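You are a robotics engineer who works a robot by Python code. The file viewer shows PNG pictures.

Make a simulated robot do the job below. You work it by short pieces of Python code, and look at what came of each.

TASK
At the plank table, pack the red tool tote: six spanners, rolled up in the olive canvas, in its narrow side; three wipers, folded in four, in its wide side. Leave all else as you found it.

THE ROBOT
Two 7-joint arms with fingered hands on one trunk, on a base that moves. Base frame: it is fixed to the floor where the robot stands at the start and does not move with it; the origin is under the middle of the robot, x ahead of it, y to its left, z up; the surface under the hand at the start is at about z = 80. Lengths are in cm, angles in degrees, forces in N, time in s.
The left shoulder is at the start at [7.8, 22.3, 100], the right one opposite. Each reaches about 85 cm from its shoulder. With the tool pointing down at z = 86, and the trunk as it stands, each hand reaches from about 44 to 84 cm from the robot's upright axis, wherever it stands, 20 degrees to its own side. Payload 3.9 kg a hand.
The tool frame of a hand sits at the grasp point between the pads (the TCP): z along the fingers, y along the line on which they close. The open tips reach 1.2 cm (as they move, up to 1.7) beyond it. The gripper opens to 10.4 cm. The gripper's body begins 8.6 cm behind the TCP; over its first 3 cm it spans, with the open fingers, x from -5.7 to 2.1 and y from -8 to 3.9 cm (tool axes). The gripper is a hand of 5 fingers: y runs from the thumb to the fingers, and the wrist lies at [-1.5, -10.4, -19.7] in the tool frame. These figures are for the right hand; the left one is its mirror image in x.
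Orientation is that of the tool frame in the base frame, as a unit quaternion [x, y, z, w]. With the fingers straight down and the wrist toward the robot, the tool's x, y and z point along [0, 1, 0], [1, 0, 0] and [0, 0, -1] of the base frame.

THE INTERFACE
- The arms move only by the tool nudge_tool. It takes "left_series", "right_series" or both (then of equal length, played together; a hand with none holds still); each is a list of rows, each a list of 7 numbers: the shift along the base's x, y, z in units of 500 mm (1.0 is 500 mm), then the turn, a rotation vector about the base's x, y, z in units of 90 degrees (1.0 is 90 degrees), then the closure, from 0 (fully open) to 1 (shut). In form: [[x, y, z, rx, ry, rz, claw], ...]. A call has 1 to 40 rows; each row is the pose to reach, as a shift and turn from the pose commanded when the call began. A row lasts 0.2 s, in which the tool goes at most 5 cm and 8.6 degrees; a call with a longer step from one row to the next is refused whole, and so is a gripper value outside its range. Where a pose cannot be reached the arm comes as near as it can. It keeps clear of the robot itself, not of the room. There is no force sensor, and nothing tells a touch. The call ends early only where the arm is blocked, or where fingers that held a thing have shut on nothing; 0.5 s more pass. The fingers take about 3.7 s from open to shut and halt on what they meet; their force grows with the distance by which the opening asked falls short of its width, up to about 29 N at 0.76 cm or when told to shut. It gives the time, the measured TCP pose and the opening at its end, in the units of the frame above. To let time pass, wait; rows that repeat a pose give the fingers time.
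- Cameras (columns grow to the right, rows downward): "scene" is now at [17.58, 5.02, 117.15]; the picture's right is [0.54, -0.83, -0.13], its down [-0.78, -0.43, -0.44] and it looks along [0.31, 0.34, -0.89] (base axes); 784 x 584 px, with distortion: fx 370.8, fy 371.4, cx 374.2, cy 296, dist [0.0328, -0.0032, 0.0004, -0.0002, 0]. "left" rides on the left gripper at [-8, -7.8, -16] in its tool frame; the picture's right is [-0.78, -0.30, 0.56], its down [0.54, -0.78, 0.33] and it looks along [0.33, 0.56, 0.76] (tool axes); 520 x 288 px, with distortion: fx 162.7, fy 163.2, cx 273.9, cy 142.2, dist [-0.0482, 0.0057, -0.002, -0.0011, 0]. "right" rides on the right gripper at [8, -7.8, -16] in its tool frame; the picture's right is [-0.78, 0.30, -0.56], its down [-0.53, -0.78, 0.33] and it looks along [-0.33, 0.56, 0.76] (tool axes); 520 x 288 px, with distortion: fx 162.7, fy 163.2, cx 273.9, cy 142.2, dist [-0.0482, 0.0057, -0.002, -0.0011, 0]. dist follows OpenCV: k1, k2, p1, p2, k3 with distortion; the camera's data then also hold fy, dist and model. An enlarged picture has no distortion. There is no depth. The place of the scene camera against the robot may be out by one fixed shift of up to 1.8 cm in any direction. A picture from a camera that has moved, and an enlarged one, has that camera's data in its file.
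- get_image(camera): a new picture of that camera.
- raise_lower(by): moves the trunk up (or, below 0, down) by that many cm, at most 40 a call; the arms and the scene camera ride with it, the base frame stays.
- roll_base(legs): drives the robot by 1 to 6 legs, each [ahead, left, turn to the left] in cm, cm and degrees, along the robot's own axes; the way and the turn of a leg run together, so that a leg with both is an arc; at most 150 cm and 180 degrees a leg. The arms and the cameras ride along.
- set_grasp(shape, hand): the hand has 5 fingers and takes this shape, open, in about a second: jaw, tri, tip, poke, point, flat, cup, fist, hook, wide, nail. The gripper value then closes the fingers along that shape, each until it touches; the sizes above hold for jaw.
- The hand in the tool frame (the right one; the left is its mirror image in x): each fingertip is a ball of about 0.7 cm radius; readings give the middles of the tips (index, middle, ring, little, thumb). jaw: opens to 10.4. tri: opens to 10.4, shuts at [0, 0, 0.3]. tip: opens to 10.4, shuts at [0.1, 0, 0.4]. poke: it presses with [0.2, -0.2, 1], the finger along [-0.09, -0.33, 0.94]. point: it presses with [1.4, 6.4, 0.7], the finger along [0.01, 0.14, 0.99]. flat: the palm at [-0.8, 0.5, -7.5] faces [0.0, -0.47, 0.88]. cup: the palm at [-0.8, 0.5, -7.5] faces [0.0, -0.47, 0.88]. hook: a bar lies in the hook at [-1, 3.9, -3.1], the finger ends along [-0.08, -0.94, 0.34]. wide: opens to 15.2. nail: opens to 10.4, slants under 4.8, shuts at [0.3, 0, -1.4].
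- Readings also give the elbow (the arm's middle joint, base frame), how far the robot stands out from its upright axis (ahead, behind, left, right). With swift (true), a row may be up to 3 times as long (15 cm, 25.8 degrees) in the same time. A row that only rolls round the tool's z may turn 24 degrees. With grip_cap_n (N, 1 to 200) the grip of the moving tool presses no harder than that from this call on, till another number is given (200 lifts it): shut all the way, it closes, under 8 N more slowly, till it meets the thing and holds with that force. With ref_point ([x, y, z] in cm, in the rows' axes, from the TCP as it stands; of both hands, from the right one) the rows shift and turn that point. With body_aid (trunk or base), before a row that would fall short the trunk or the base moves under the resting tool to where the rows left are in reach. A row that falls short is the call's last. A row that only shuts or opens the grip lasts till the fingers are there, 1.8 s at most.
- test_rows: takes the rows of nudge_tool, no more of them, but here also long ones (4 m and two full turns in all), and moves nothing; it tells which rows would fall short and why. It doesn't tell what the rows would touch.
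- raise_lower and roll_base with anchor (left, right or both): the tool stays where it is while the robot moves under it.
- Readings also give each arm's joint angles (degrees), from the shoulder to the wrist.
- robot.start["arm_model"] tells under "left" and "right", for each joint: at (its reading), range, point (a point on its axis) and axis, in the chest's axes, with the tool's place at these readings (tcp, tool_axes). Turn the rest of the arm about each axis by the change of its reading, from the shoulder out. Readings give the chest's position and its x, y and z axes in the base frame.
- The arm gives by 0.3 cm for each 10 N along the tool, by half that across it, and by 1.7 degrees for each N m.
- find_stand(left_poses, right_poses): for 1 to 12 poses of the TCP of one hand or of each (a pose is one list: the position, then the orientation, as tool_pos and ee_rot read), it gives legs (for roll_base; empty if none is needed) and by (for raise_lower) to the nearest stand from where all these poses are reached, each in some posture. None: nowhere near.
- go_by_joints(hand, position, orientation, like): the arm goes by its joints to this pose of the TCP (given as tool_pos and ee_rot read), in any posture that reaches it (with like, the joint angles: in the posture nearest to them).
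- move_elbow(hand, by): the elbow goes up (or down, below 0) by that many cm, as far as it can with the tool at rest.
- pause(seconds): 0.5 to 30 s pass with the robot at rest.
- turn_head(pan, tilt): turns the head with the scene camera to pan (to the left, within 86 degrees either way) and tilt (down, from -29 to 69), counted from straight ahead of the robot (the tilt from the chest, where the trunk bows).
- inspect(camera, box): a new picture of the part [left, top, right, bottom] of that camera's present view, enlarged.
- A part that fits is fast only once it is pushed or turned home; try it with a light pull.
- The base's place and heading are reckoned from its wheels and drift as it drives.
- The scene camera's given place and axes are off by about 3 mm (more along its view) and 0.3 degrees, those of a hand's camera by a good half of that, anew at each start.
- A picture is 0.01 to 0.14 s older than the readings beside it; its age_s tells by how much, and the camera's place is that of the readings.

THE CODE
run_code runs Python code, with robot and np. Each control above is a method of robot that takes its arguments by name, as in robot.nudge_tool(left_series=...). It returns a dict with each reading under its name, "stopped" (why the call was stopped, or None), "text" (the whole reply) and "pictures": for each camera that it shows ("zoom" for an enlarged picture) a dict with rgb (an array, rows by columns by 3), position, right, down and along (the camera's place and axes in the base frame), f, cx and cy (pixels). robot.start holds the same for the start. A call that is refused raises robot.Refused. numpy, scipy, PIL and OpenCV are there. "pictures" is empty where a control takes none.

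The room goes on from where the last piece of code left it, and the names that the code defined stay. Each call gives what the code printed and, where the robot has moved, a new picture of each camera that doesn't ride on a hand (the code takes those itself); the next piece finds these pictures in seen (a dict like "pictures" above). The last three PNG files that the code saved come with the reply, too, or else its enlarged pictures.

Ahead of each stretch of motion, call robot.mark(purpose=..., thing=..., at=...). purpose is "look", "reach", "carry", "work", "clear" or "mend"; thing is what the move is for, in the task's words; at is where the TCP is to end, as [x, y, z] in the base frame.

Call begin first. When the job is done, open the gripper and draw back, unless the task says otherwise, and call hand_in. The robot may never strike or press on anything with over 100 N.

Request:
begin()

```text
The code runs in /workdir/runs/start0.
t: 0.0
left_tool_pos: [35.97, 43.34, 93.1]
left_ee_rot: [0.707, 0.707, -0.001, 0.0]
left_grip_width: 10.36
left_shape: jaw
left_fingertips: [[-0.62, 5.85, 0.28], [1.13, 5.88, 0.41], [2.77, 5.99, -0.02], [4.32, 5.7, -1.88], [-0.04, -5.91, 0.22]]
left_joint angles: [-13.6, 73.3, 69.1, 128.0, 86.7, -97.5, 22.3]
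left_elbow: [4.9, 54.2, 92.9]
right_tool_pos: [53.43, 1.28, 97.8]
right_ee_rot: [0.707, 0.707, -0.001, 0.0]
right_grip_width: 10.36
right_shape: jaw
right_fingertips: [[0.6, 5.86, 0.32], [-1.06, 5.89, 0.36], [-2.84, 5.9, -0.03], [-4.23, 5.63, -1.94], [0.0, -5.92, 0.17]]
right_joint angles: [122.7, 16.1, -80.4, 96.6, -106.8, 96.2, -101.9]
right_elbow: [38.0, -29.5, 110.7]
trunk travel left (down, up): [-13.1, 26.0]
robot x, y, heading: [0.26, -0.13, -0.2]
stands out: [61.0, 44.0, 61.0, 35.0]
chest position: [4.06, 0.2, 100.85]
chest axes: [[0.9709, -0.0005, -0.2396], [0.0, 1.0, -0.002], [0.2396, 0.0019, 0.9709]]
head pan, tilt: [33.5, 51.7]
at 0 s; pictures: scene
```

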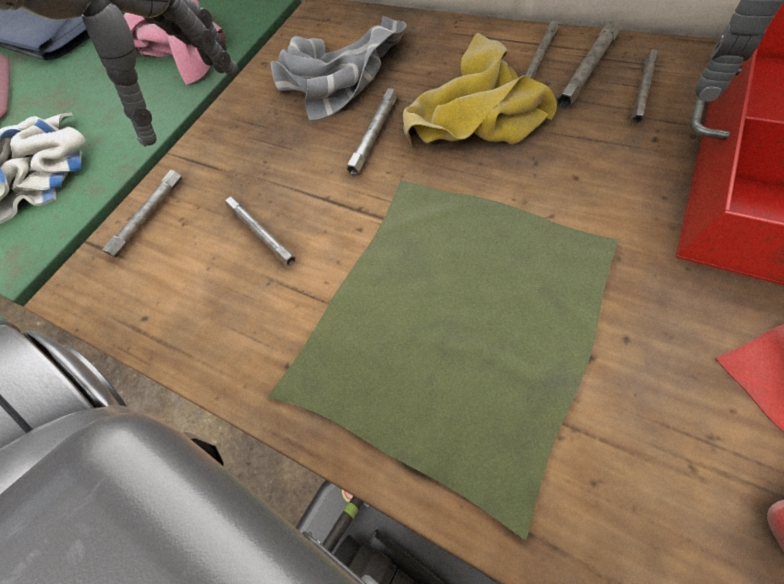

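```python
from PIL import Image
import json
s=robot.start
print(s.keys())
print(s['text'])
print(s['arm_model'])
for k,v in s['pictures'].items():
    print(k,{a:b for a,b in v.items() if a!='rgb'})
L=robot.get_image(camera='left'); R=robot.get_image(camera='right')
print(L['text'])
Image.fromarray(L['pictures']['left']['rgb']).resize((1040,576)).save('l.png')
Image.fromarray(R['pictures']['right']['rgb']).resize((1040,576)).save('r.png')
print({a:b for a,b in L['pictures']['left'].items() if a!='rgb'})
```

```text
dict_keys(['stopped', 'text', 't', 'left_tool_pos', 'left_ee_rot', 'left_grip_width', 'left_shape', 'left_fingertips', 'left_joint angles', 'left_elbow', 'right_tool_pos', 'right_ee_rot', 'right_grip_width', 'right_shape', 'right_fingertips', 'right_joint angles', 'right_elbow', 'trunk travel left (down, up)', 'robot x, y, heading', 'stands out', 'chest position', 'chest axes', 'head pan, tilt', 'pictures', 'arm_model'])
t: 0.0
left_tool_pos: [35.97, 43.34, 93.1]
left_ee_rot: [0.707, 0.707, -0.001, 0.0]
left_grip_width: 10.36
left_shape: jaw
left_fingertips: [[-0.62, 5.85, 0.28], [1.13, 5.88, 0.41], [2.77, 5.99, -0.02], [4.32, 5.7, -1.88], [-0.04, -5.91, 0.22]]
left_joint angles: [-13.6, 73.3, 69.1, 128.0, 86.7, -97.5, 22.3]
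left_elbow: [4.9, 54.2, 92.9]
right_tool_pos: [53.43, 1.28, 97.8]
right_ee_rot: [0.707, 0.707, -0.001, 0.0]
right_grip_width: 10.36
right_shape: jaw
right_fingertips: [[0.6, 5.86, 0.32], [-1.06, 5.89, 0.36], [-2.84, 5.9, -0.03], [-4.23, 5.63, -1.94], [0.0, -5.92, 0.17]]
right_joint angles: [122.7, 16.1, -80.4, 96.6, -106.8, 96.2, -101.9]
right_elbow: [38.0, -29.5, 110.7]
trunk travel left (down, up): [-13.1, 26.0]
robot x, y, heading: [0.26, -0.13, -0.2]
stands out: [61.0, 44.0, 61.0, 35.0]
chest position: [4.06, 0.2, 100.85]
chest axes: [[0.9709, -0.0005, -0.2396], [0.0, 1.0, -0.002], [0.2396, 0.0019, 0.9709]]
head pan, tilt: [33.5, 51.7]
{'left': {'at': [-13.56, 73.28, 69.15, 127.98, 86.68, -97.48, 22.32], 'range': [[-66.0, 170.0], [-23.0, 147.0], [-147.0, 147.0], [2.0, 144.0], [-164.0, 164.0], [-115.0, 115.0], [-172.0, 172.0]], 'point': [[3.83, 15.16, 0.06], [3.82, 22.11, 0.08], [3.16, 31.53, -2.65], [2.72, 54.04, -7.45], [7.93, 52.21, 0.74], [17.77, 44.42, 17.03], [22.04, 44.44, 13.56]], 'axis': [[0.0005, -1.0, -0.0019], [0.9725, 0.0009, -0.233], [0.0675, -0.9582, 0.278], [0.8294, -0.101, -0.5494], [-0.4786, 0.3787, -0.7921], [-0.2396, -0.9243, -0.2971], [-0.7752, -0.0021, 0.6317]], 'slides': [False, False, False, False, False, False, False], 'tcp': [32.63, 42.98, 0.37], 'tool_axes': [[-0.0003, 1.0, 0.003], [0.971, -0.0005, 0.239], [0.239, 0.0029, -0.971]]}, 'right': {'at': [122.68, 16.12, -80.37, 96.57, -106.83, 96.15, -101.89], 'range': [[-66.0, 170.0], [-23.0, 147.0], [-147.0, 147.0], [2.0, 144.0], [-164.0, 164.0], [-115.0, 115.0], [-172.0, 172.0]], 'point': [[3.84, -15.55, 0.01], [3.85, -22.5, -0.01], [11.79, -25.23, 5.1], [30.59, -29.72, 17.59], [32.67, -20.65, 20.91], [33.61, -0.66, 25.62], [37.88, -0.64, 22.15]], 'axis': [[0.0005, -1.0, -0.0019], [0.5412, 0.0018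, -0.8409], [0.808, -0.2782, 0.5194], [-0.5726, -0.1626, 0.8036], [0.0458, 0.9723, 0.2293], [-0.6178, 0.2079, -0.7584], [0.7756, 0.0021, -0.6312]], 'slides': [False, False, False, False, False, False, False], 'tcp': [48.48, 0.9, 8.98], 'tool_axes': [[-0.0004, 1.0, 0.0028], [0.9709, -0.0003, 0.2395], [0.2395, 0.0029, -0.9709]]}}
scene {'position': array([ 17.58,   5.02, 117.15]), 'right': array([ 0.5361, -0.834 , -0.1307]), 'down': array([-0.7835, -0.434 , -0.4448]), 'along': array([ 0.3142,  0.3408, -0.8861]), 'f': 370.8, 'cx': 374.2, 'cy': 296.0, 'fy': 371.4, 'dist': array([ 0.0328, -0.0032,  0.0004, -0.0002,  0.    ]), 'model': 'radial', 'age_s': 0.123}
right {'position': array([ 45.67,   9.25, 113.81]), 'right': array([ 0.2968, -0.7765,  0.5557]), 'down': array([-0.7774, -0.5345, -0.3316]), 'along': array([ 0.5546, -0.3336, -0.7623]), 'f': 162.7, 'cx': 273.9, 'cy': 142.2, 'fy': 163.2, 'dist': array([-0.0482,  0.0057, -0.002 , -0.0011,  0.    ]), 'model': 'radial', 'age_s': 0.108}
left {'position': array([ 28.2 ,  35.37, 109.2 ]), 'right': array([-0.2972, -0.7756, -0.5569]), 'down': array([-0.7776,  0.5351, -0.3303]), 'along': array([ 0.5541,  0.3349, -0.7622]), 'f': 162.7, 'cx': 273.9, 'cy': 142.2, 'fy': 163.2, 'dist': array([-0.0482,  0.0057, -0.002 , -0.0011,  0.    ]), 'model': 'radial', 'age_s': 0.106}
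taken
{'position': array([ 28.2 ,  35.37, 109.2 ]), 'right': array([-0.2972, -0.7756, -0.5569]), 'down': array([-0.7776,  0.5351, -0.3303]), 'along': array([ 0.5541,  0.3349, -0.7622]), 'f': 162.7, 'cx': 273.9, 'cy': 142.2, 'fy': 163.2, 'dist': array([-0.0482,  0.0057, -0.002 , -0.0011,  0.    ]), 'model': 'radial', 'age_s': 0.106}
at 0 s; pictures: l.png, r.png
```

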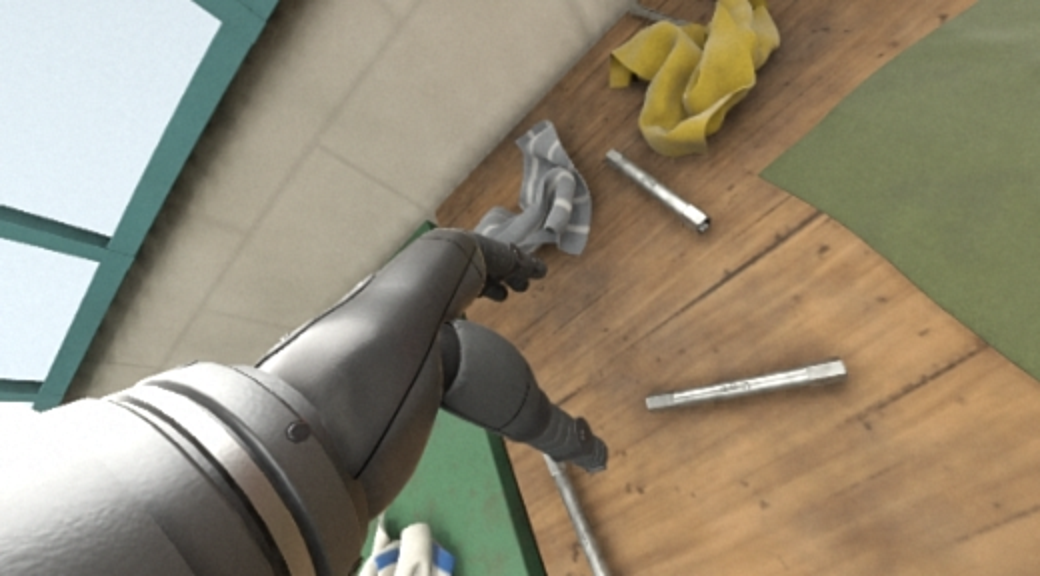

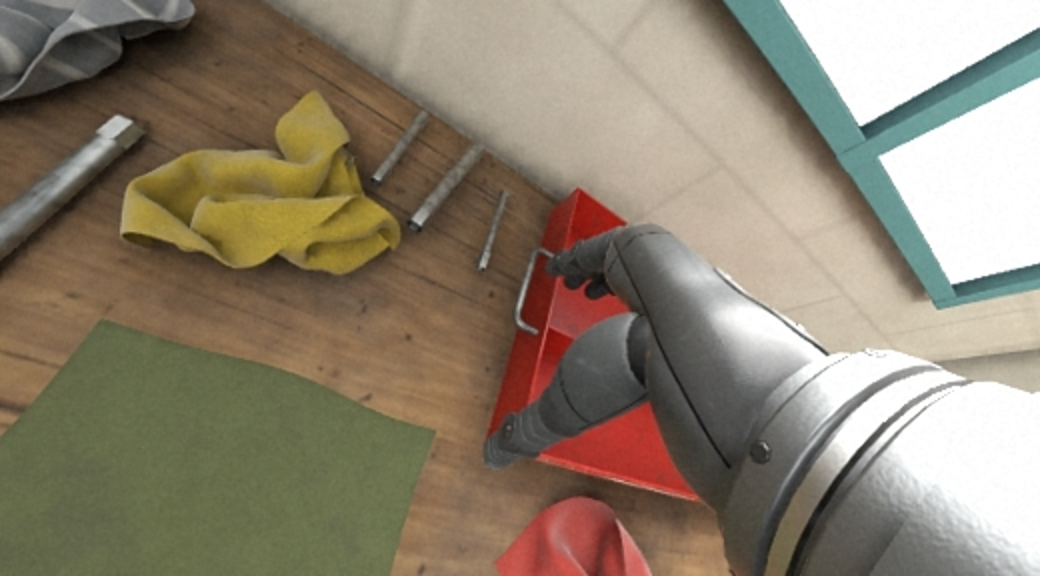

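```python
import cv2
from scipy.spatial.transform import Rotation as Rot
def K(c): return np.array([[c['f'],0,c['cx']],[0,c.get('fy',c['f']),c['cy']],[0,0,1.]])
def Dd(c): return np.array(c.get('dist',np.zeros(5)),float)
def Rm(c): return np.array([c['right'],c['down'],c['along']],float)
def ray(c,uv):
    uv=np.array(uv,float).reshape(-1,1,2)
    n=cv2.undistortPoints(uv,K(c),Dd(c)).reshape(-1,2)
    d=np.c_[n,np.ones(len(n))]@Rm(c)
    return d/np.linalg.norm(d,axis=1)[:,None]
def onz(c,uv,z=80.):
    d=ray(c,uv); p=np.array(c['position'],float)
    return np.squeeze(p+d*((z-p[2])/d[:,2])[:,None])
def proj(c,P):
    P=np.array(P,float).reshape(-1,3)
    q=(P-np.array(c['position']))@Rm(c).T
    uv,_=cv2.projectPoints(q,np.zeros(3),np.zeros(3),K(c),Dd(c))
    return np.squeeze(uv)
def tri(obs):
    A=np.zeros((3,3));b=np.zeros(3)
    for c,uv in obs:
        d=ray(c,uv)[0];M=np.eye(3)-np.outer(d,d);A+=M;b+=M@np.array(c['position'])
    P=np.linalg.solve(A,b)
    return P,[float(np.linalg.norm(np.cross(P-np.array(c['position']),ray(c,uv)[0]))) for c,uv in obs]
def ortho(c,x0,x1,y0,y1,z=80.,s=10,grid=5,name=None):
    # picture: up = +x, left = +y
    xs=x1-(np.arange(int((x1-x0)*s))+.5)/s; ys=y1-(np.arange(int((y1-y0)*s))+.5)/s
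    X,Y=np.meshgrid(xs,ys,indexing='ij')
    P=np.c_[X.ravel(),Y.ravel(),np.full(X.size,z)]
    q=(P-np.array(c['position']))@Rm(c).T
    n=q[:,:2]/q[:,2:]; r2=(n**2).sum(1); d=Dd(c)
    rad=1+d[0]*r2+d[1]*r2**2+d[4]*r2**3
    u=n[:,0]*rad+2*d[2]*n[:,0]*n[:,1]+d[3]*(r2+2*n[:,0]**2)
    v=n[:,1]*rad+d[2]*(r2+2*n[:,1]**2)+2*d[3]*n[:,0]*n[:,1]
    Kk=K(c);u=u*Kk[0,0]+Kk[0,2];v=v*Kk[1,1]+Kk[1,2]
    bad=(q[:,2]<=0)|(r2>5);u[bad]=-10;v[bad]=-10
    im=cv2.remap(np.ascontiguousarray(c['rgb']),u.reshape(X.shape).astype('f4'),v.reshape(X.shape).astype('f4'),cv2.INTER_CUBIC)
    if grid:
        o=im.copy()
        for x in range(int(np.ceil(x0/grid))*grid,int(x1)+1,grid):
            r=int((x1-x)*s);cv2.line(o,(0,r),(o.shape[1],r),(255,255,255),1)
        for y in range(int(np.ceil(y0/grid))*grid,int(y1)+1,grid):
            r=int((y1-y)*s);cv2.line(o,(r,0),(r,o.shape[0]),(255,255,255),1)
        im=cv2.addWeighted(o,.25,im,.75,0)
        for x in range(int(np.ceil(x0/grid))*grid,int(x1)+1,grid):
            cv2.putText(im,str(x),(2,int((x1-x)*s)+4),0,.45,(0,255,255),1,cv2.LINE_AA)
        for y in range(int(np.ceil(y0/grid))*grid,int(y1)+1,grid):
            cv2.putText(im,str(y),(int((y1-y)*s)-10,12),0,.45,(0,255,255),1,cv2.LINE_AA)
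    if name: Image.fromarray(im).save(name)
    return im
np.set_printoptions(precision=2,suppress=True,linewidth=150)
S0=robot.start['pictures']['scene']; L0=L['pictures']['left']; R0=R['pictures']['right']
robot.mark(purpose='look',thing='red tool tote',at=[53.43,1.28,97.8])
r=robot.turn_head(pan=-22,tilt=45)
S1=r['pictures']['scene']
print(r['text'])
ortho(S0,10,80,-20,70,name='o0.png');ortho(S1,10,85,-70,20,name='o1.png');
```

```text
Traceback (most recent call last):
  File "code2", line 56, in <module>
    S1=r['pictures']['scene']
       ~~~~~~~~~~~~~^^^^^^^^^
KeyError: 'scene'
at 2 s; pictures: scene
```

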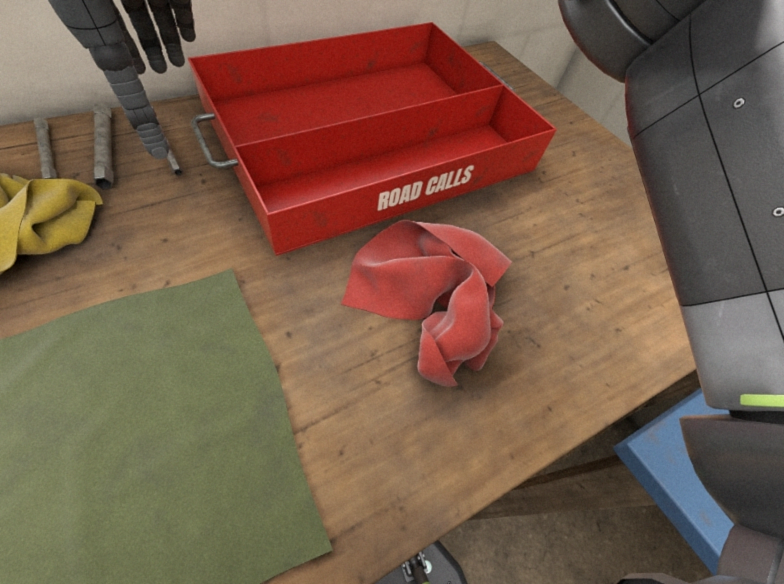

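```python
S1=seen['scene']; print({a:b for a,b in S1.items() if a!='rgb'})
print(r['text'])
ortho(S0,10,85,-20,70,name='o0.png');ortho(S1,10,85,-60,30,name='o1.png');
```

```text
{'position': array([ 19.3 ,  -3.28, 117.83]), 'right': array([-0.36, -0.93,  0.09]), 'down': array([-0.81,  0.26, -0.53]), 'along': array([ 0.47, -0.27, -0.84]), 'f': 370.8, 'cx': 374.2, 'cy': 296.0, 'fy': 371.4, 'dist': array([ 0.03, -0.  ,  0.  , -0.  ,  0.  ]), 'model': 'radial', 'age_s': 0.11}
t: 1.6
left_tool_pos: [35.96, 43.31, 93.11]
left_ee_rot: [0.707, 0.707, -0.002, -0.001]
left_grip_width: 10.36
left_shape: jaw
left_fingertips: [[-0.62, 5.85, 0.28], [1.13, 5.88, 0.41], [2.77, 5.99, -0.02], [4.32, 5.7, -1.88], [-0.04, -5.91, 0.22]]
left_joint angles: [-13.5, 73.3, 69.1, 128.0, 86.8, -97.5, 22.4]
left_elbow: [4.9, 54.2, 92.9]
right_tool_pos: [53.44, 1.33, 97.79]
right_ee_rot: [0.707, 0.707, -0.001, 0.0]
right_grip_width: 10.36
right_shape: jaw
right_fingertips: [[0.6, 5.86, 0.32], [-1.06, 5.89, 0.36], [-2.84, 5.9, -0.03], [-4.23, 5.63, -1.94], [0.0, -5.92, 0.17]]
right_joint angles: [122.7, 16.0, -80.4, 96.4, -106.8, 96.2, -101.9]
right_elbow: [38.0, -29.4, 110.7]
trunk travel left (down, up): [-13.1, 26.0]
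robot x, y, heading: [0.26, -0.13, -0.2]
stands out: [61.0, 44.0, 61.0, 35.0]
chest position: [4.06, 0.19, 100.85]
chest axes: [[0.9709, -0.0005, -0.2396], [0.0, 1.0, -0.0019], [0.2396, 0.0019, 0.9709]]
head pan, tilt: [-21.9, 45.0]
at 2 s; pictures: o0.png, o1.png
```

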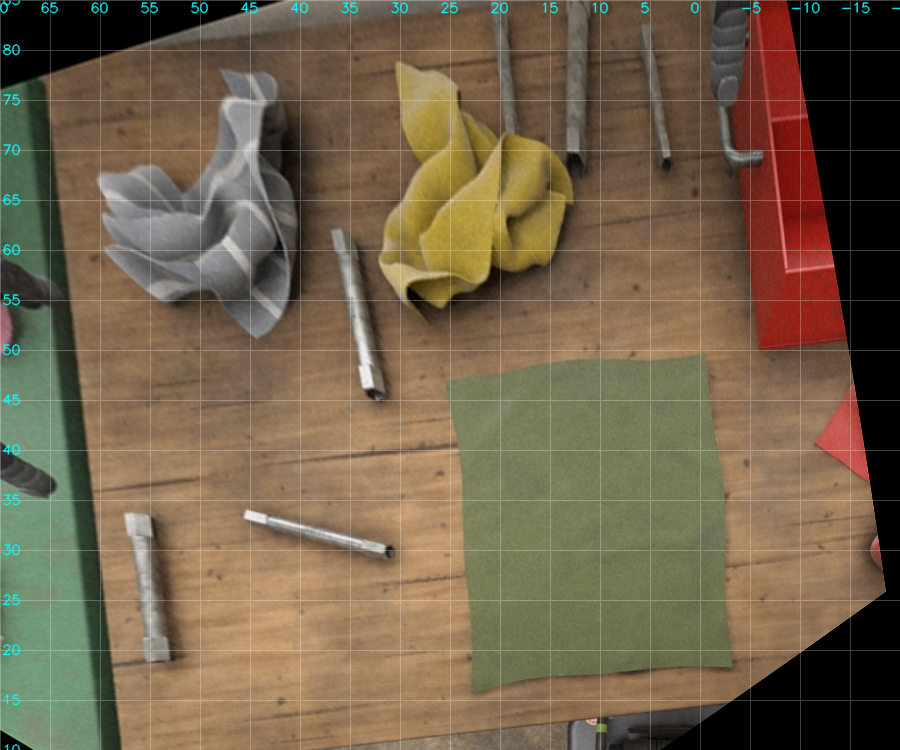

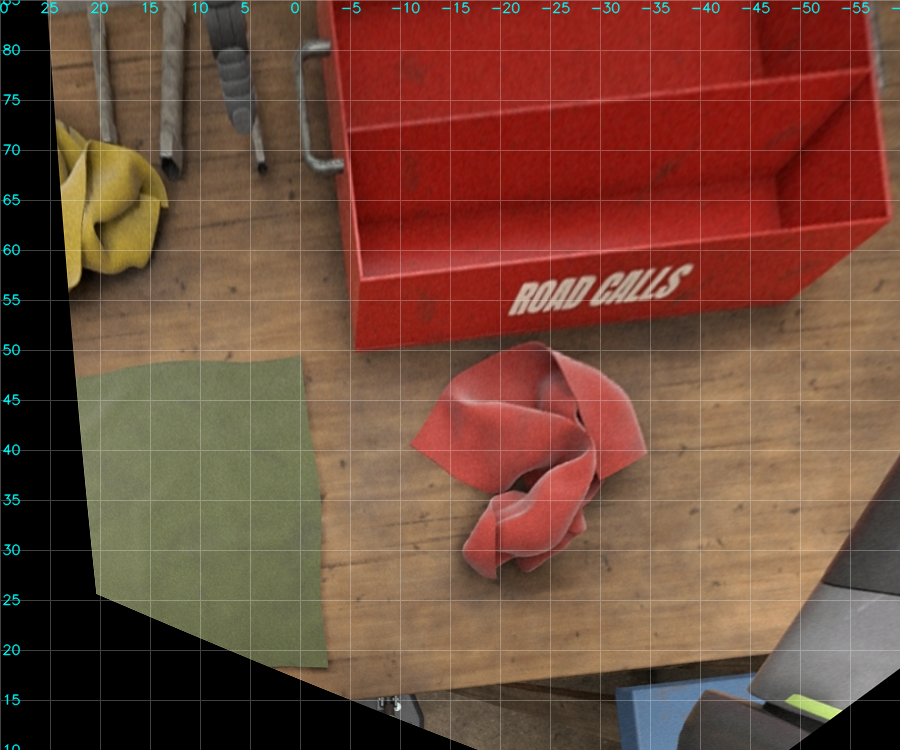

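```python
import time
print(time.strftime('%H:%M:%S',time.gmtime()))
def zoom(cam,box,name=None):
    z=robot.inspect(camera=cam,box=[int(b) for b in box])['pictures']['zoom']
    if name: Image.fromarray(z['rgb']).save(name)
    return z
Z1=zoom('scene',[170,0,570,270],'z1.png')
Z2=zoom('scene',[320,200,540,400],'z2.png')
Z3=zoom('scene',[0,80,240,300],'z3.png')
print(Z1['rgb'].shape,{a:b for a,b in Z1.items() if a!='rgb'})
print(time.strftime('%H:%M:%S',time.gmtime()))
```

```text
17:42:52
(585, 784, 3) {'position': array([ 19.3 ,  -3.28, 117.83]), 'right': array([-0.36, -0.93,  0.09]), 'down': array([-0.81,  0.26, -0.53]), 'along': array([ 0.47, -0.27, -0.84]), 'f': 733.4, 'cx': 399.9, 'cy': 590.7, 'age_s': 0.11}
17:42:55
at 2 s; pictures: z1.png, z2.png, z3.png
```

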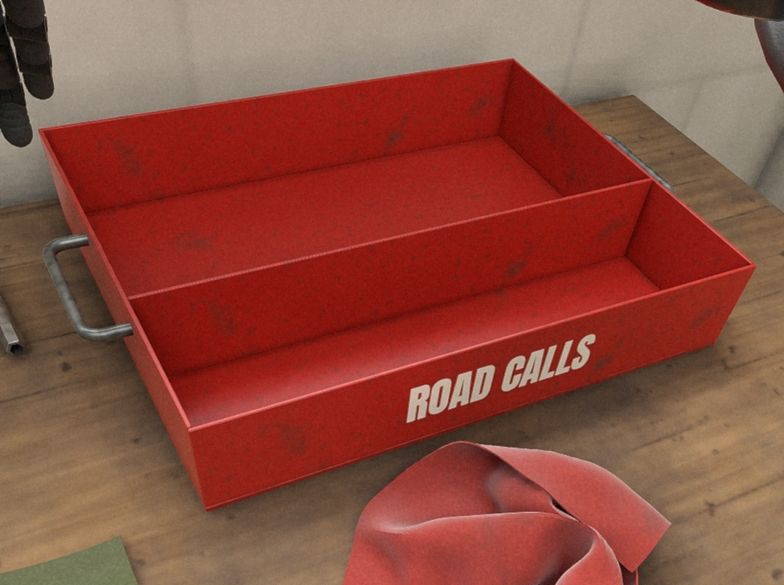

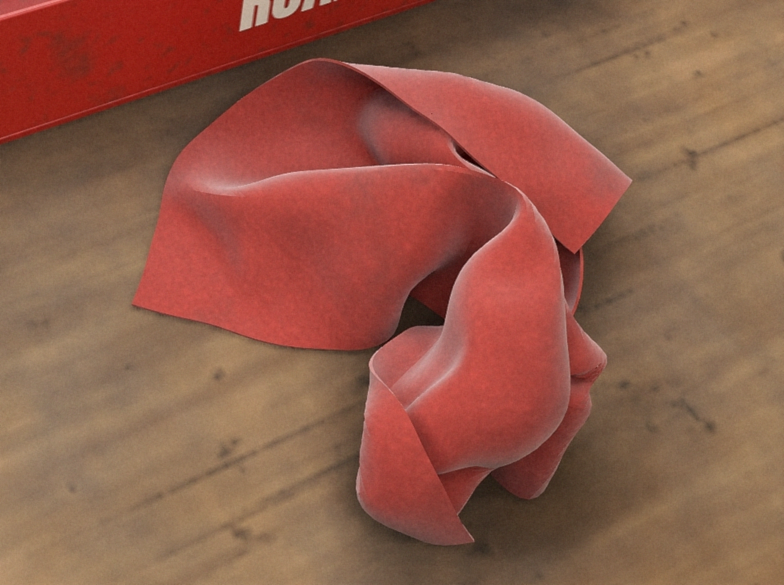

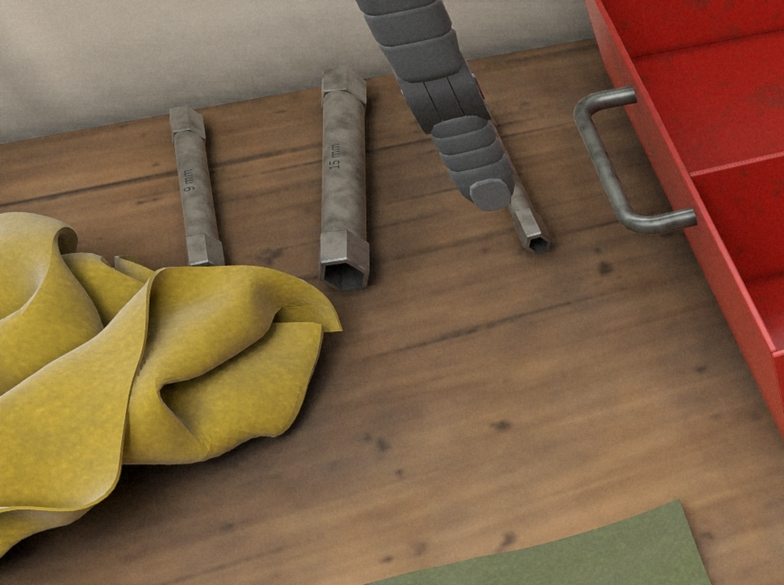

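```python
ZR=zoom('right',[30,20,330,245],'z1.png')
ZL=zoom('left',[280,30,480,230],'z2.png')
ZS=zoom('scene',[150,150,390,330],'z3.png')
print(ZR['rgb'].shape,ZL['rgb'].shape)
```

```text
(289, 520, 3) (289, 520, 3)
at 2 s; pictures: z1.png, z2.png, z3.png
```

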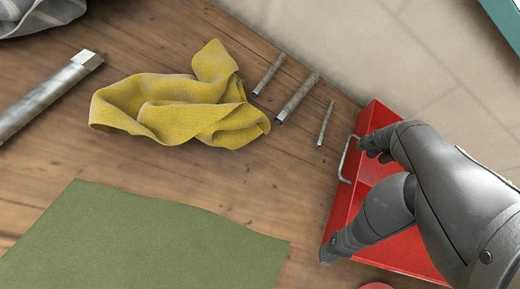

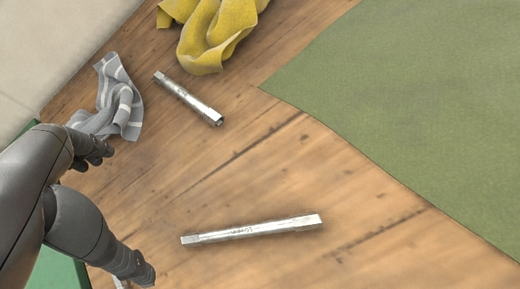

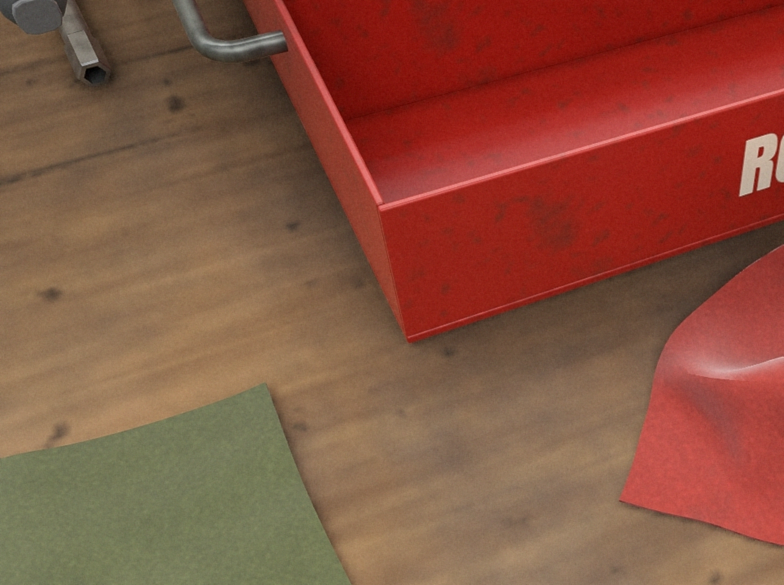

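```python
# canvas far-left corner
print(tri([(ZR,(75,178)),(ZL,(258,87))]))
print(onz(ZR,(75,178)),onz(ZL,(258,87)),onz(S0,(402,180)))
print('far right',onz(ZR,(291,241)),onz(ZS,(266,383)),onz(S0,(618,240)))
print(tri([(ZS,(266,383)),(S0,(618,240))]),tri([(ZS,(266,383)),(ZR,(291,241))]))
print('tote corner',onz(ZS,(409,343)),onz(S0,(677,257)))
a=ortho(L0,20,80,0,65,s=8);b=ortho(R0,20,80,0,65,s=8);c=ortho(S0,20,80,0,65,s=8)
Image.fromarray(np.hstack([a,b,c])).save('o0.png')
```

```text
(array([46.07, 24.92, 79.98]), [0.02085949659011859, 0.020859496590125717])
[46.08 24.93 80.  ] [46.04 24.92 80.  ] [46.93 25.31 80.  ]
far right [48.73 -0.09 80.  ] [49.39 -0.18 80.  ] [49.56 -0.55 80.  ]
(array([48.11, -0.31, 81.65]), [0.024531110514343764, 0.02453111051435984]) (array([48.75, -0.08, 80.65]), [0.1810807026272278, 0.18108070262722356])
tote corner [49.69 -5.59 80.  ] [50.   -6.08 80.  ]
at 2 s; pictures: o0.png
```

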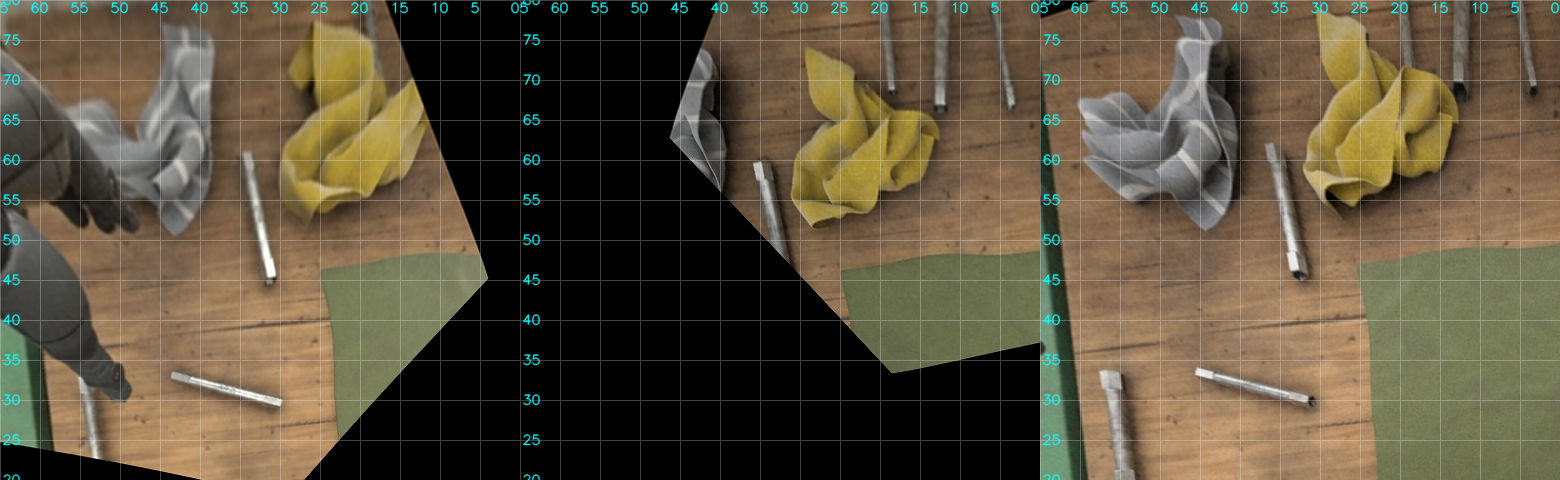

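```python
from scipy.optimize import least_squares
def hp(im):
    g=cv2.cvtColor(im,cv2.COLOR_RGB2GRAY).astype('f4')+5
    g=np.log(g); return cv2.GaussianBlur(g,(0,0),1.2)-cv2.GaussianBlur(g,(0,0),8)
def woodmask(im):
    h=cv2.cvtColor(cv2.GaussianBlur(im,(0,0),2),cv2.COLOR_RGB2HSV)
    m=((h[...,0]>6)&(h[...,0]<19)&(h[...,1]>60)&(h[...,1]<170)&(h[...,2]>40))|((h[...,0]>=19)&(h[...,0]<50)&(h[...,1]>50)&(h[...,1]<130))
    return m
def matches(ca,cb,box,w=30,sr=22,th=.6):
    x0,x1,y0,y1=box;s=10
    A=ortho(ca,*box,grid=0);B=ortho(cb,*box,grid=0)
    ma,mb=woodmask(A),woodmask(B);a,b=hp(A),hp(B);out=[]
    for i in range(w+sr,a.shape[0]-w-sr,25):
        for j in range(w+sr,a.shape[1]-w-sr,25):
            if ma[i-w-8:i+w+8,j-w-8:j+w+8].mean()<.985 or mb[i-w:i+w,j-w:j+w].mean()<.95: continue
            t=a[i-w:i+w,j-w:j+w]
            gy,gx=np.gradient(t);ev=np.linalg.eigvalsh([[(gx*gx).sum(),(gx*gy).sum()],[(gx*gy).sum(),(gy*gy).sum()]])
            if ev[0]/ev[1]<.2: continue
            m=cv2.matchTemplate(b[i-w-sr:i+w+sr,j-w-sr:j+w+sr],t,cv2.TM_CCOEFF_NORMED)
            _,mx,_,(u,v)=cv2.minMaxLoc(m)
            if mx<th or u in(0,2*sr) or v in (0,2*sr): continue
            du=(m[v,u-1]-m[v,u+1])/(2*(m[v,u-1]-2*m[v,u]+m[v,u+1]));dv=(m[v-1,u]-m[v+1,u])/(2*(m[v-1,u]-2*m[v,u]+m[v+1,u]))
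            Pa=[x1-i/s,y1-j/s,80];Pb=[x1-(i+v+dv-sr)/s,y1-(j+u+du-sr)/s,80]
            out.append((proj(ca,Pa),proj(cb,Pb)))
    return np.array(out)
box=(12,88,-20,62)
cams=dict(L=L0,R=R0,S0=S0,S1=S1)
M={}
for a,b in [('L','R'),('L','S0'),('R','S0'),('R','S1'),('S0','S1')]:
    M[a,b]=matches(cams[a],cams[b],box);print(a,b,len(M[a,b]))
def adj(c,off,rv=(0,0,0)):
    c=dict(c);c['position']=np.array(c['position'])+off
    R_=Rm(c);R2=Rot.from_rotvec(np.radians(rv)).as_matrix()@R_
    c['right'],c['down'],c['along']=R2;return c
def res(p):
    cc=dict(L=adj(L0,p[7:10],p[10:13]),R=adj(R0,p[13:16],p[16:19]),S0=adj(S0,p[:3],p[3:6]),S1=adj(S1,p[:3],p[3:6]));o=[]
    for (a,b),m in M.items():
        if len(m)<2: continue
        o.append(((onz(cc[a],m[:,0],80+p[6])-onz(cc[b],m[:,1],80+p[6]))[:,:2]/.15).ravel())
    o.append(p/np.array([1.2]*3+[.3]*3+[.5]+[.15]*3+[.18]*3+[.15]*3+[.18]*3))
    return np.concatenate(o)
f=least_squares(res,np.zeros(19),loss='soft_l1');print(f.x,np.median(abs(f.fun))*.15)
J=f.jac;print(np.sqrt(np.diag(np.linalg.inv(J.T@J))))
```

```text
L R 25
L S0 65
R S0 38
R S1 29
S0 S1 108
[ 0.43  0.09 -1.31 -0.09  0.23  0.13 -0.01 -0.01  0.02 -0.11  0.1  -0.1   0.27  0.01 -0.02  0.14 -0.18  0.12  0.14] 0.033406965333700356
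[0.16 0.17 0.15 0.07 0.11 0.1  0.2  0.12 0.13 0.15 0.12 0.11 0.1  0.12 0.13 0.16 0.16 0.18 0.13]
at 2 s; pictures: none, as the robot has not moved
```

```python
CAL=f.x.copy()
def fix(c,cam='scene'):
    if cam=='scene': return adj(c,CAL[:3],CAL[3:6])
    return c
s0,s1,z1=fix(S0),fix(S1),fix(Z1)
print('tote bottom',onz(z1,(208,510)),onz(z1,(714,345)))
for h in (86,86.5,87,87.5,88):
    print(h,onz(z1,[(190,429),(755,265),(513,59),(39,130),(128,297),(651,180)],h)[:,:2].tolist().__repr__()[:0],np.round(onz(z1,[(190,429),(755,265),(513,59),(39,130),(128,297),(651,180)],h)[:,:2],1).tolist())
print('table far right corner',onz(z1,(633,95)),'far edge',onz(z1,(5,208)),onz(fix(Z3),[(0,145),(590,42)]))
print('near edge',onz(s0,[(25,305),(497,582)]),onz(s1,[(360,582),(695,370)]))
print('left edge',onz(s0,[(25,305),(300,2)]))
print('canvas',onz(s0,[(402,180),(618,240),(527,540),(270,398)],80.2))
print('A',onz(s0,[(175,176),(110,250)],81),'B',onz(s0,[(230,201),(291,261)],80.7),'C',onz(s0,[(391,92),(353,171)],81))
z3=fix(Z3)
print('D',onz(z3,[(186,118),(207,270)],80.8),'E',onz(z3,[(343,82),(345,275)],81.2),'F',onz(z3,[(539,243)],80.6),onz(s0,[(654,52),(637,118)],80.6))
ortho(s0,5,90,-20,70,z=80.8,name='o0.png');
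```

```text
tote bottom [49.27 -5.34 80.  ] [ 53.96 -46.74  80.  ]
86  [[50.3, -5.4], [55.2, -48.0], [88.5, -44.0], [83.4, -1.4], [62.4, -4.2], [67.1, -46.2]]
86.5  [[49.8, -5.3], [54.6, -47.3], [87.4, -43.4], [82.4, -1.5], [61.7, -4.2], [66.4, -45.5]]
87  [[49.3, -5.3], [54.0, -46.5], [86.2, -42.7], [81.3, -1.5], [61.0, -4.2], [65.6, -44.8]]
87.5  [[48.8, -5.3], [53.5, -45.8], [85.1, -42.0], [80.3, -1.5], [60.3, -4.1], [64.8, -44.1]]
88  [[48.3, -5.2], [52.9, -45.1], [84.0, -41.4], [79.3, -1.5], [59.6, -4.1], [64.0, -43.4]]
table far right corner [ 92.06 -62.    80.  ] far edge [84.3   2.92 80.  ] [[81.34 28.31 80.  ]
 [84.52 -0.94 80.  ]]
near edge [[ 8.75 56.02 80.  ]
 [15.15 -2.07 80.  ]] [[ 16.06  -4.09  80.  ]
 [ 20.18 -45.04  80.  ]]
left edge [[ 8.75 56.02 80.  ]
 [75.06 64.36 80.  ]]
canvas [[46.16 24.83 80.2 ]
 [48.71 -0.01 80.2 ]
 [18.8  -2.81 80.2 ]
 [16.14 21.95 80.2 ]]
A [[32.37 53.1  81.  ]
 [19.46 51.49 81.  ]] B [[32.83 43.01 80.7 ]
 [29.51 29.83 80.7 ]] C [[59.05 34.39 81.  ]
 [44.1  30.88 81.  ]]
D [[80.37 19.56 80.8 ]
 [67.92 18.14 80.8 ]] E [[81.27 11.97 81.2 ]
 [65.47 12.17 81.2 ]] F [66.28  3.69 80.6 ] [[79.15  5.74 80.6 ]
 [66.43  3.82 80.6 ]]
at 2 s; pictures: o0.png
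```

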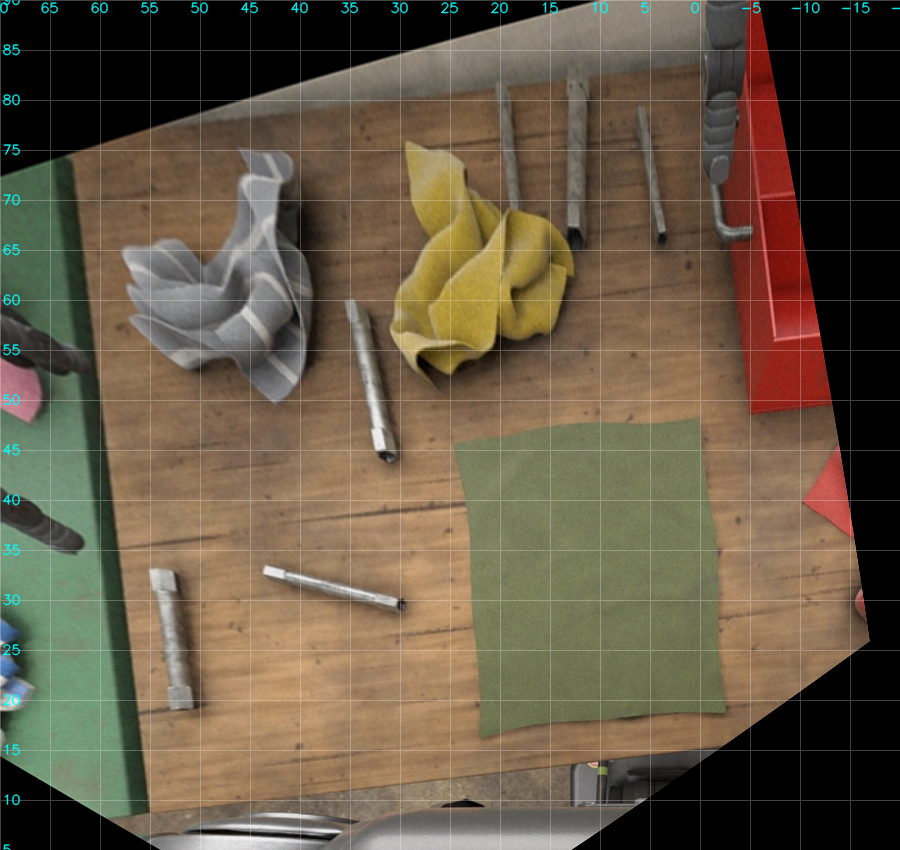

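```python
AM=robot.start['arm_model']
ST=dict(r)   # latest readings
def chest(st=None):
    st=st or ST
    return np.array(st['chest position'],float),np.array(st['chest axes'],float).T
def fk(h,q,ch=None,full=False):
    m=AM[h];Rc=np.eye(3);t=np.zeros(3);pts=[];axs=[]
    for i in range(7):
        a=np.array(m['axis'][i]);a=a/np.linalg.norm(a);p=np.array(m['point'][i])
        pts.append(Rc@p+t);axs.append(Rc@a)
        Ri=Rot.from_rotvec(a*np.radians(q[i]-m['at'][i])).as_matrix()
        t=t+Rc@(p-Ri@p);Rc=Rc@Ri
    P=Rc@np.array(m['tcp'])+t;T=Rc@np.array(m['tool_axes']).T
    cp,cR=ch or chest()
    if full: return cp+cR@P,cR@T,np.array(pts)@cR.T+cp,np.array(axs)@cR.T
    return cp+cR@P,cR@T
R_DEF=np.array([[0,1,0],[1,0,0],[0,0,-1.]]).T
def ori(yaw=0,pitch=0,roll=0):
    # yaw about z; pitch>0: wrist comes up over the tool (about the finger row); roll about the closing line
    return Rot.from_euler('ZYX',[yaw,pitch,roll],degrees=True).as_matrix()@R_DEF
def ik(h,P,T,q0,ch=None,it=60):
    rg=np.array(AM[h]['range']);q=np.array(q0,float)
    for k in range(it):
        p,t,pts,axs=fk(h,q,ch,True)
        e=np.r_[P-p,20*Rot.from_matrix(T@t.T).as_rotvec()]
        if np.linalg.norm(e)<.05:break
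        J=np.r_[np.cross(axs,p-pts).T,20*axs.T]
        w=np.ones(7)
        for _ in range(3):
            Jw=J*w;dq=np.degrees(w*(Jw.T@np.linalg.solve(Jw@Jw.T+4*np.eye(6),e)))
            bad=((q>=rg[:,1]-2.01)&(dq>0))|((q<=rg[:,0]+2.01)&(dq<0))
            if not bad.any():break
            w[bad]=0
        dq*=min(1,15/abs(dq).max());q=np.clip(q+dq,rg[:,0]+2,rg[:,1]-2)
    return q,np.linalg.norm(e),pts
for h in('left','right'):
    print(fk(h,ST[h+'_joint angles'])[0],ST[h+'_tool_pos'],fk(h,ST[h+'_joint angles'],full=True)[2])
def test(h,P,T,st=None):
    st=st or ST
    p0=np.array(st[h+'_tool_pos']);T0=Rot.from_quat(st[h+'_ee_rot']).as_matrix()
    row=list((np.array(P)-p0)/50)+list(Rot.from_matrix(T@T0.T).as_rotvec()/(np.pi/2))+[0]
    return robot.test_rows(**{h+'_series':[row]})
t=test('left',[74,18.9,82],ori(-84));print(t.keys());print(t['text'])
print(test('left',[30,10,82],ori(6))['text'])
print(test('right',[30,10,82],ori(6))['text'])
print(test('right',[72.8,4.8,82],ori(98))['text'])
```

```text
[35.81 43.09 93.31] [35.96, 43.31, 93.11] [[  7.79  15.35  99.96]
 [  7.79  22.3   99.97]
 [  6.5   31.71  97.46]
 [  4.93  54.22  92.87]
 [ 11.95  52.39  99.58]
 [ 25.4   44.61 113.05]
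 [ 28.71  44.62 108.65]]
[53.3   1.12 97.95] [53.44, 1.33, 97.79] [[  7.79 -15.36  99.97]
 [  7.8  -22.31  99.96]
 [ 16.73 -25.02 103.03]
 [ 37.99 -29.44 110.67]
 [ 40.81 -20.37 113.38]
 [ 42.87  -0.37 117.68]
 [ 46.18  -0.37 113.29]]
dict_keys(['stopped', 'text', 'left hand would fall short', 'left fingertips at the last pose, as now bent (base frame)', 'pictures'])
left hand would fall short: row 1 (row 1: joint 1, 2 at its end (1 is at the shoulder); short by 7.5 cm and 13.0 degrees; the last pose is in reach with the trunk moved by -10.0 cm; with body_aid the robot looks for a place from which the rows are in reach)
left fingertips at the last pose, as now bent (base frame): [[73.9, 13.0, 81.9], [75.6, 13.1, 81.8], [77.3, 13.2, 82.2], [78.8, 13.6, 84.1], [73.3, 24.7, 81.9]]
left hand would fall short: row 1 (row 1: joint 4 at its end (1 is at the shoulder); short by 26.5 cm and 5.0 degrees; the last pose is in reach with the trunk moved by 15.0 cm; with body_aid the robot looks for a place from which the rows are in reach)
left fingertips at the last pose, as now bent (base frame): [[35.7, 9.9, 81.9], [35.7, 11.6, 81.8], [35.6, 13.3, 82.2], [35.1, 14.8, 84.1], [24.0, 9.3, 81.9]]
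every row is in reach
right fingertips at the last pose, as now bent (base frame): [[35.6, 11.0, 81.8], [35.9, 9.4, 81.7], [36.0, 7.7, 82.1], [36.0, 6.2, 84.0], [24.0, 9.2, 81.9]]
right hand would fall short: row 1 (row 1: joint 7 at its end (1 is at the shoulder); short by 12.4 cm and 49.0 degrees; no clear posture reaches the last pose from here; it does with the base 20.0 cm ahead and 0.0 to the left; with body_aid the robot looks for a place from which the rows are in reach)
right fingertips at the last pose, as now bent (base frame): [[71.3, 10.3, 81.8], [73.0, 10.6, 81.7], [74.6, 10.9, 82.1], [76.2, 10.9, 84.0], [73.5, -1.2, 81.9]]
at 2 s; pictures: scene
```

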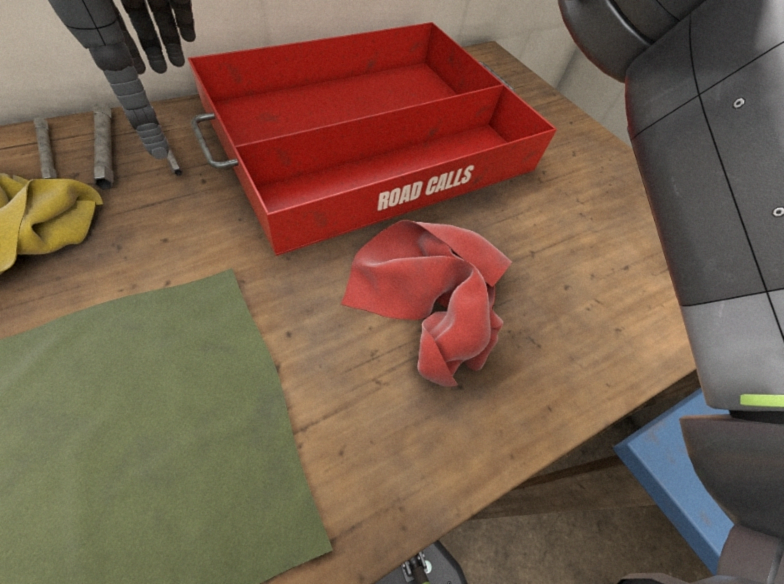

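```python
def rmap(h,T,z=82,ch=None,xs=range(80,14,-5),ys=None):
    ys=ys or (range(55,-21,-5) if h=='left' else range(25,-56,-5))
    print('   '+''.join('%4d'%y for y in ys))
    seeds=[[20,50,20,90,60,-60,0],[-13.6,73.3,69.1,128,86.7,-97.5,22.3],[80,40,70,100,100,-80,60]]
    if h=='right': seeds=[[a,b,-c,d,-e,-f_,-g] for a,b,c,d,e,f_,g in seeds]
    for x in xs:
        o=''
        for y in ys:
            ok=any(ik(h,np.array([x,y,z]),T,s_,ch,it=30)[1]<.3 for s_ in seeds)
            o+='   #' if ok else '   .'
        print('%3d'%x+o)
t0=time.time()
rmap('left',ori(6),ys=range(50,-11,-10));rmap('left',ori(6,25),ys=range(50,-11,-10));rmap('left',ori(-84),ys=range(50,-11,-10));print(time.time()-t0)
q=lambda T:list(Rot.from_matrix(T).as_quat())
print(robot.find_stand(left_poses=[[74,18.9,82]+q(ori(-84)),[73.4,12.1,82]+q(ori(-91)),[72.8,4.8,82]+q(ori(-81))])['text'])
print(robot.find_stand(left_poses=[[74,18.9,82]+q(ori(-84)),[73.4,12.1,82]+q(ori(-91)),[72.8,4.8,82]+q(ori(-81)),[33,11,82]+q(ori(6,20))])['text'])
```

```text
50  40  30  20  10   0 -10
 80   .   .   #   #   #   .   .
 75   #   #   #   #   #   #   .
 70   #   #   #   #   #   #   #
 65   #   #   #   #   #   #   #
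 60   #   #   #   #   #   #   #
 55   #   #   #   #   #   #   #
 50   #   #   #   #   #   #   #
 45   #   #   #   #   #   #   #
 40   #   #   .   .   #   #   #
 35   #   #   .   .   .   #   #
 30   #   .   .   .   .   #   #
 25   #   .   .   .   .   .   #
 20   #   .   .   .   .   .   .
 15   #   .   .   .   .   .   .
     50  40  30  20  10   0 -10
 80   .   .   .   .   .   .   .
 75   .   .   .   .   .   .   .
 70   .   .   #   #   #   .   .
 65   #   #   #   #   #   #   .
 60   #   #   #   #   #   #   #
 55   #   #   #   #   #   #   #
 50   #   #   #   #   #   #   #
 45   #   #   #   #   #   #   #
 40   #   #   #   #   #   #   #
 35   #   #   #   #   #   #   #
 30   #   #   .   .   #   #   #
 25   #   #   .   .   .   #   #
 20   #   .   .   .   .   #   #
 15   #   .   .   .   .   .   #
     50  40  30  20  10   0 -10
 80   .   .   .   .   .   .   .
 75   .   .   .   .   .   .   .
 70   .   .   .   #   #   .   .
 65   .   .   #   #   #   #   #
 60   .   #   #   #   #   #   #
 55   #   #   #   #   #   #   #
 50   #   #   #   #   #   #   #
 45   #   #   #   #   #   #   #
 40   #   #   #   #   #   #   #
 35   #   #   #   #   #   #   #
 30   #   #   #   #   .   #   #
 25   #   #   #   .   .   .   #
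 20   #   #   .   .   .   .   #
 15   #   #   .   .   .   .   .
3.0437991619110107
legs: [[0.0, 7.5, 0.0], [0.0, 0.0, -60.0]]
by: 0.0
legs: [[7.5, 7.5, 0.0], [0.0, 0.0, -30.0]]
by: 20.0
at 2 s; pictures: scene
```

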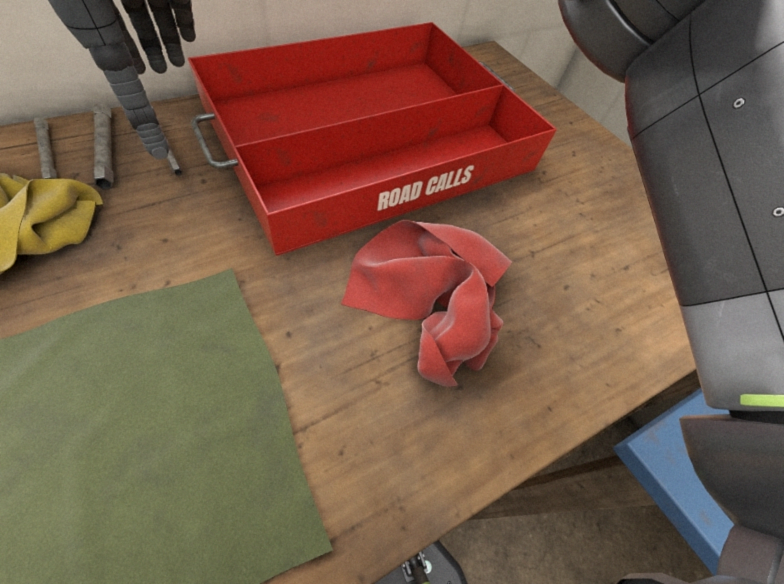

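```python
def upd(r):
    global ST
    for k,v in r.items():
        if k!='pictures': ST[k]=v
    return r
def snap(cam='scene'):
    return fix(robot.get_image(camera=cam)['pictures'][cam],cam)
def zoomP(c,P,half=10,name=None,cam='scene'):
    # enlarge about a world point
    uv=proj(c,P);d=(np.array(P)-c['position'])@np.array(c['along']);hw=half*c['f']/d
    H,W=c['rgb'].shape[:2];hh=hw*H/W
    l=np.clip(uv[0]-hw,0,W-2*hw);t=np.clip(uv[1]-hh,0,H-2*hh)
    return fix(zoom(cam,[l,t,l+2*hw,t+2*hh],name),cam)
robot.mark(purpose='look',thing='spanners',at=ST['left_tool_pos'])
upd(robot.turn_head(pan=30,tilt=47))
c=snap()
zA=zoomP(c,[28,45,81],14,'z1.png');zC=zoomP(c,[52,32,81],11,'z2.png');zE=zoomP(c,[73,12,81],13,'z3.png')
```

```text
at 3 s; pictures: scene, z1.png, z2.png, z3.png
```

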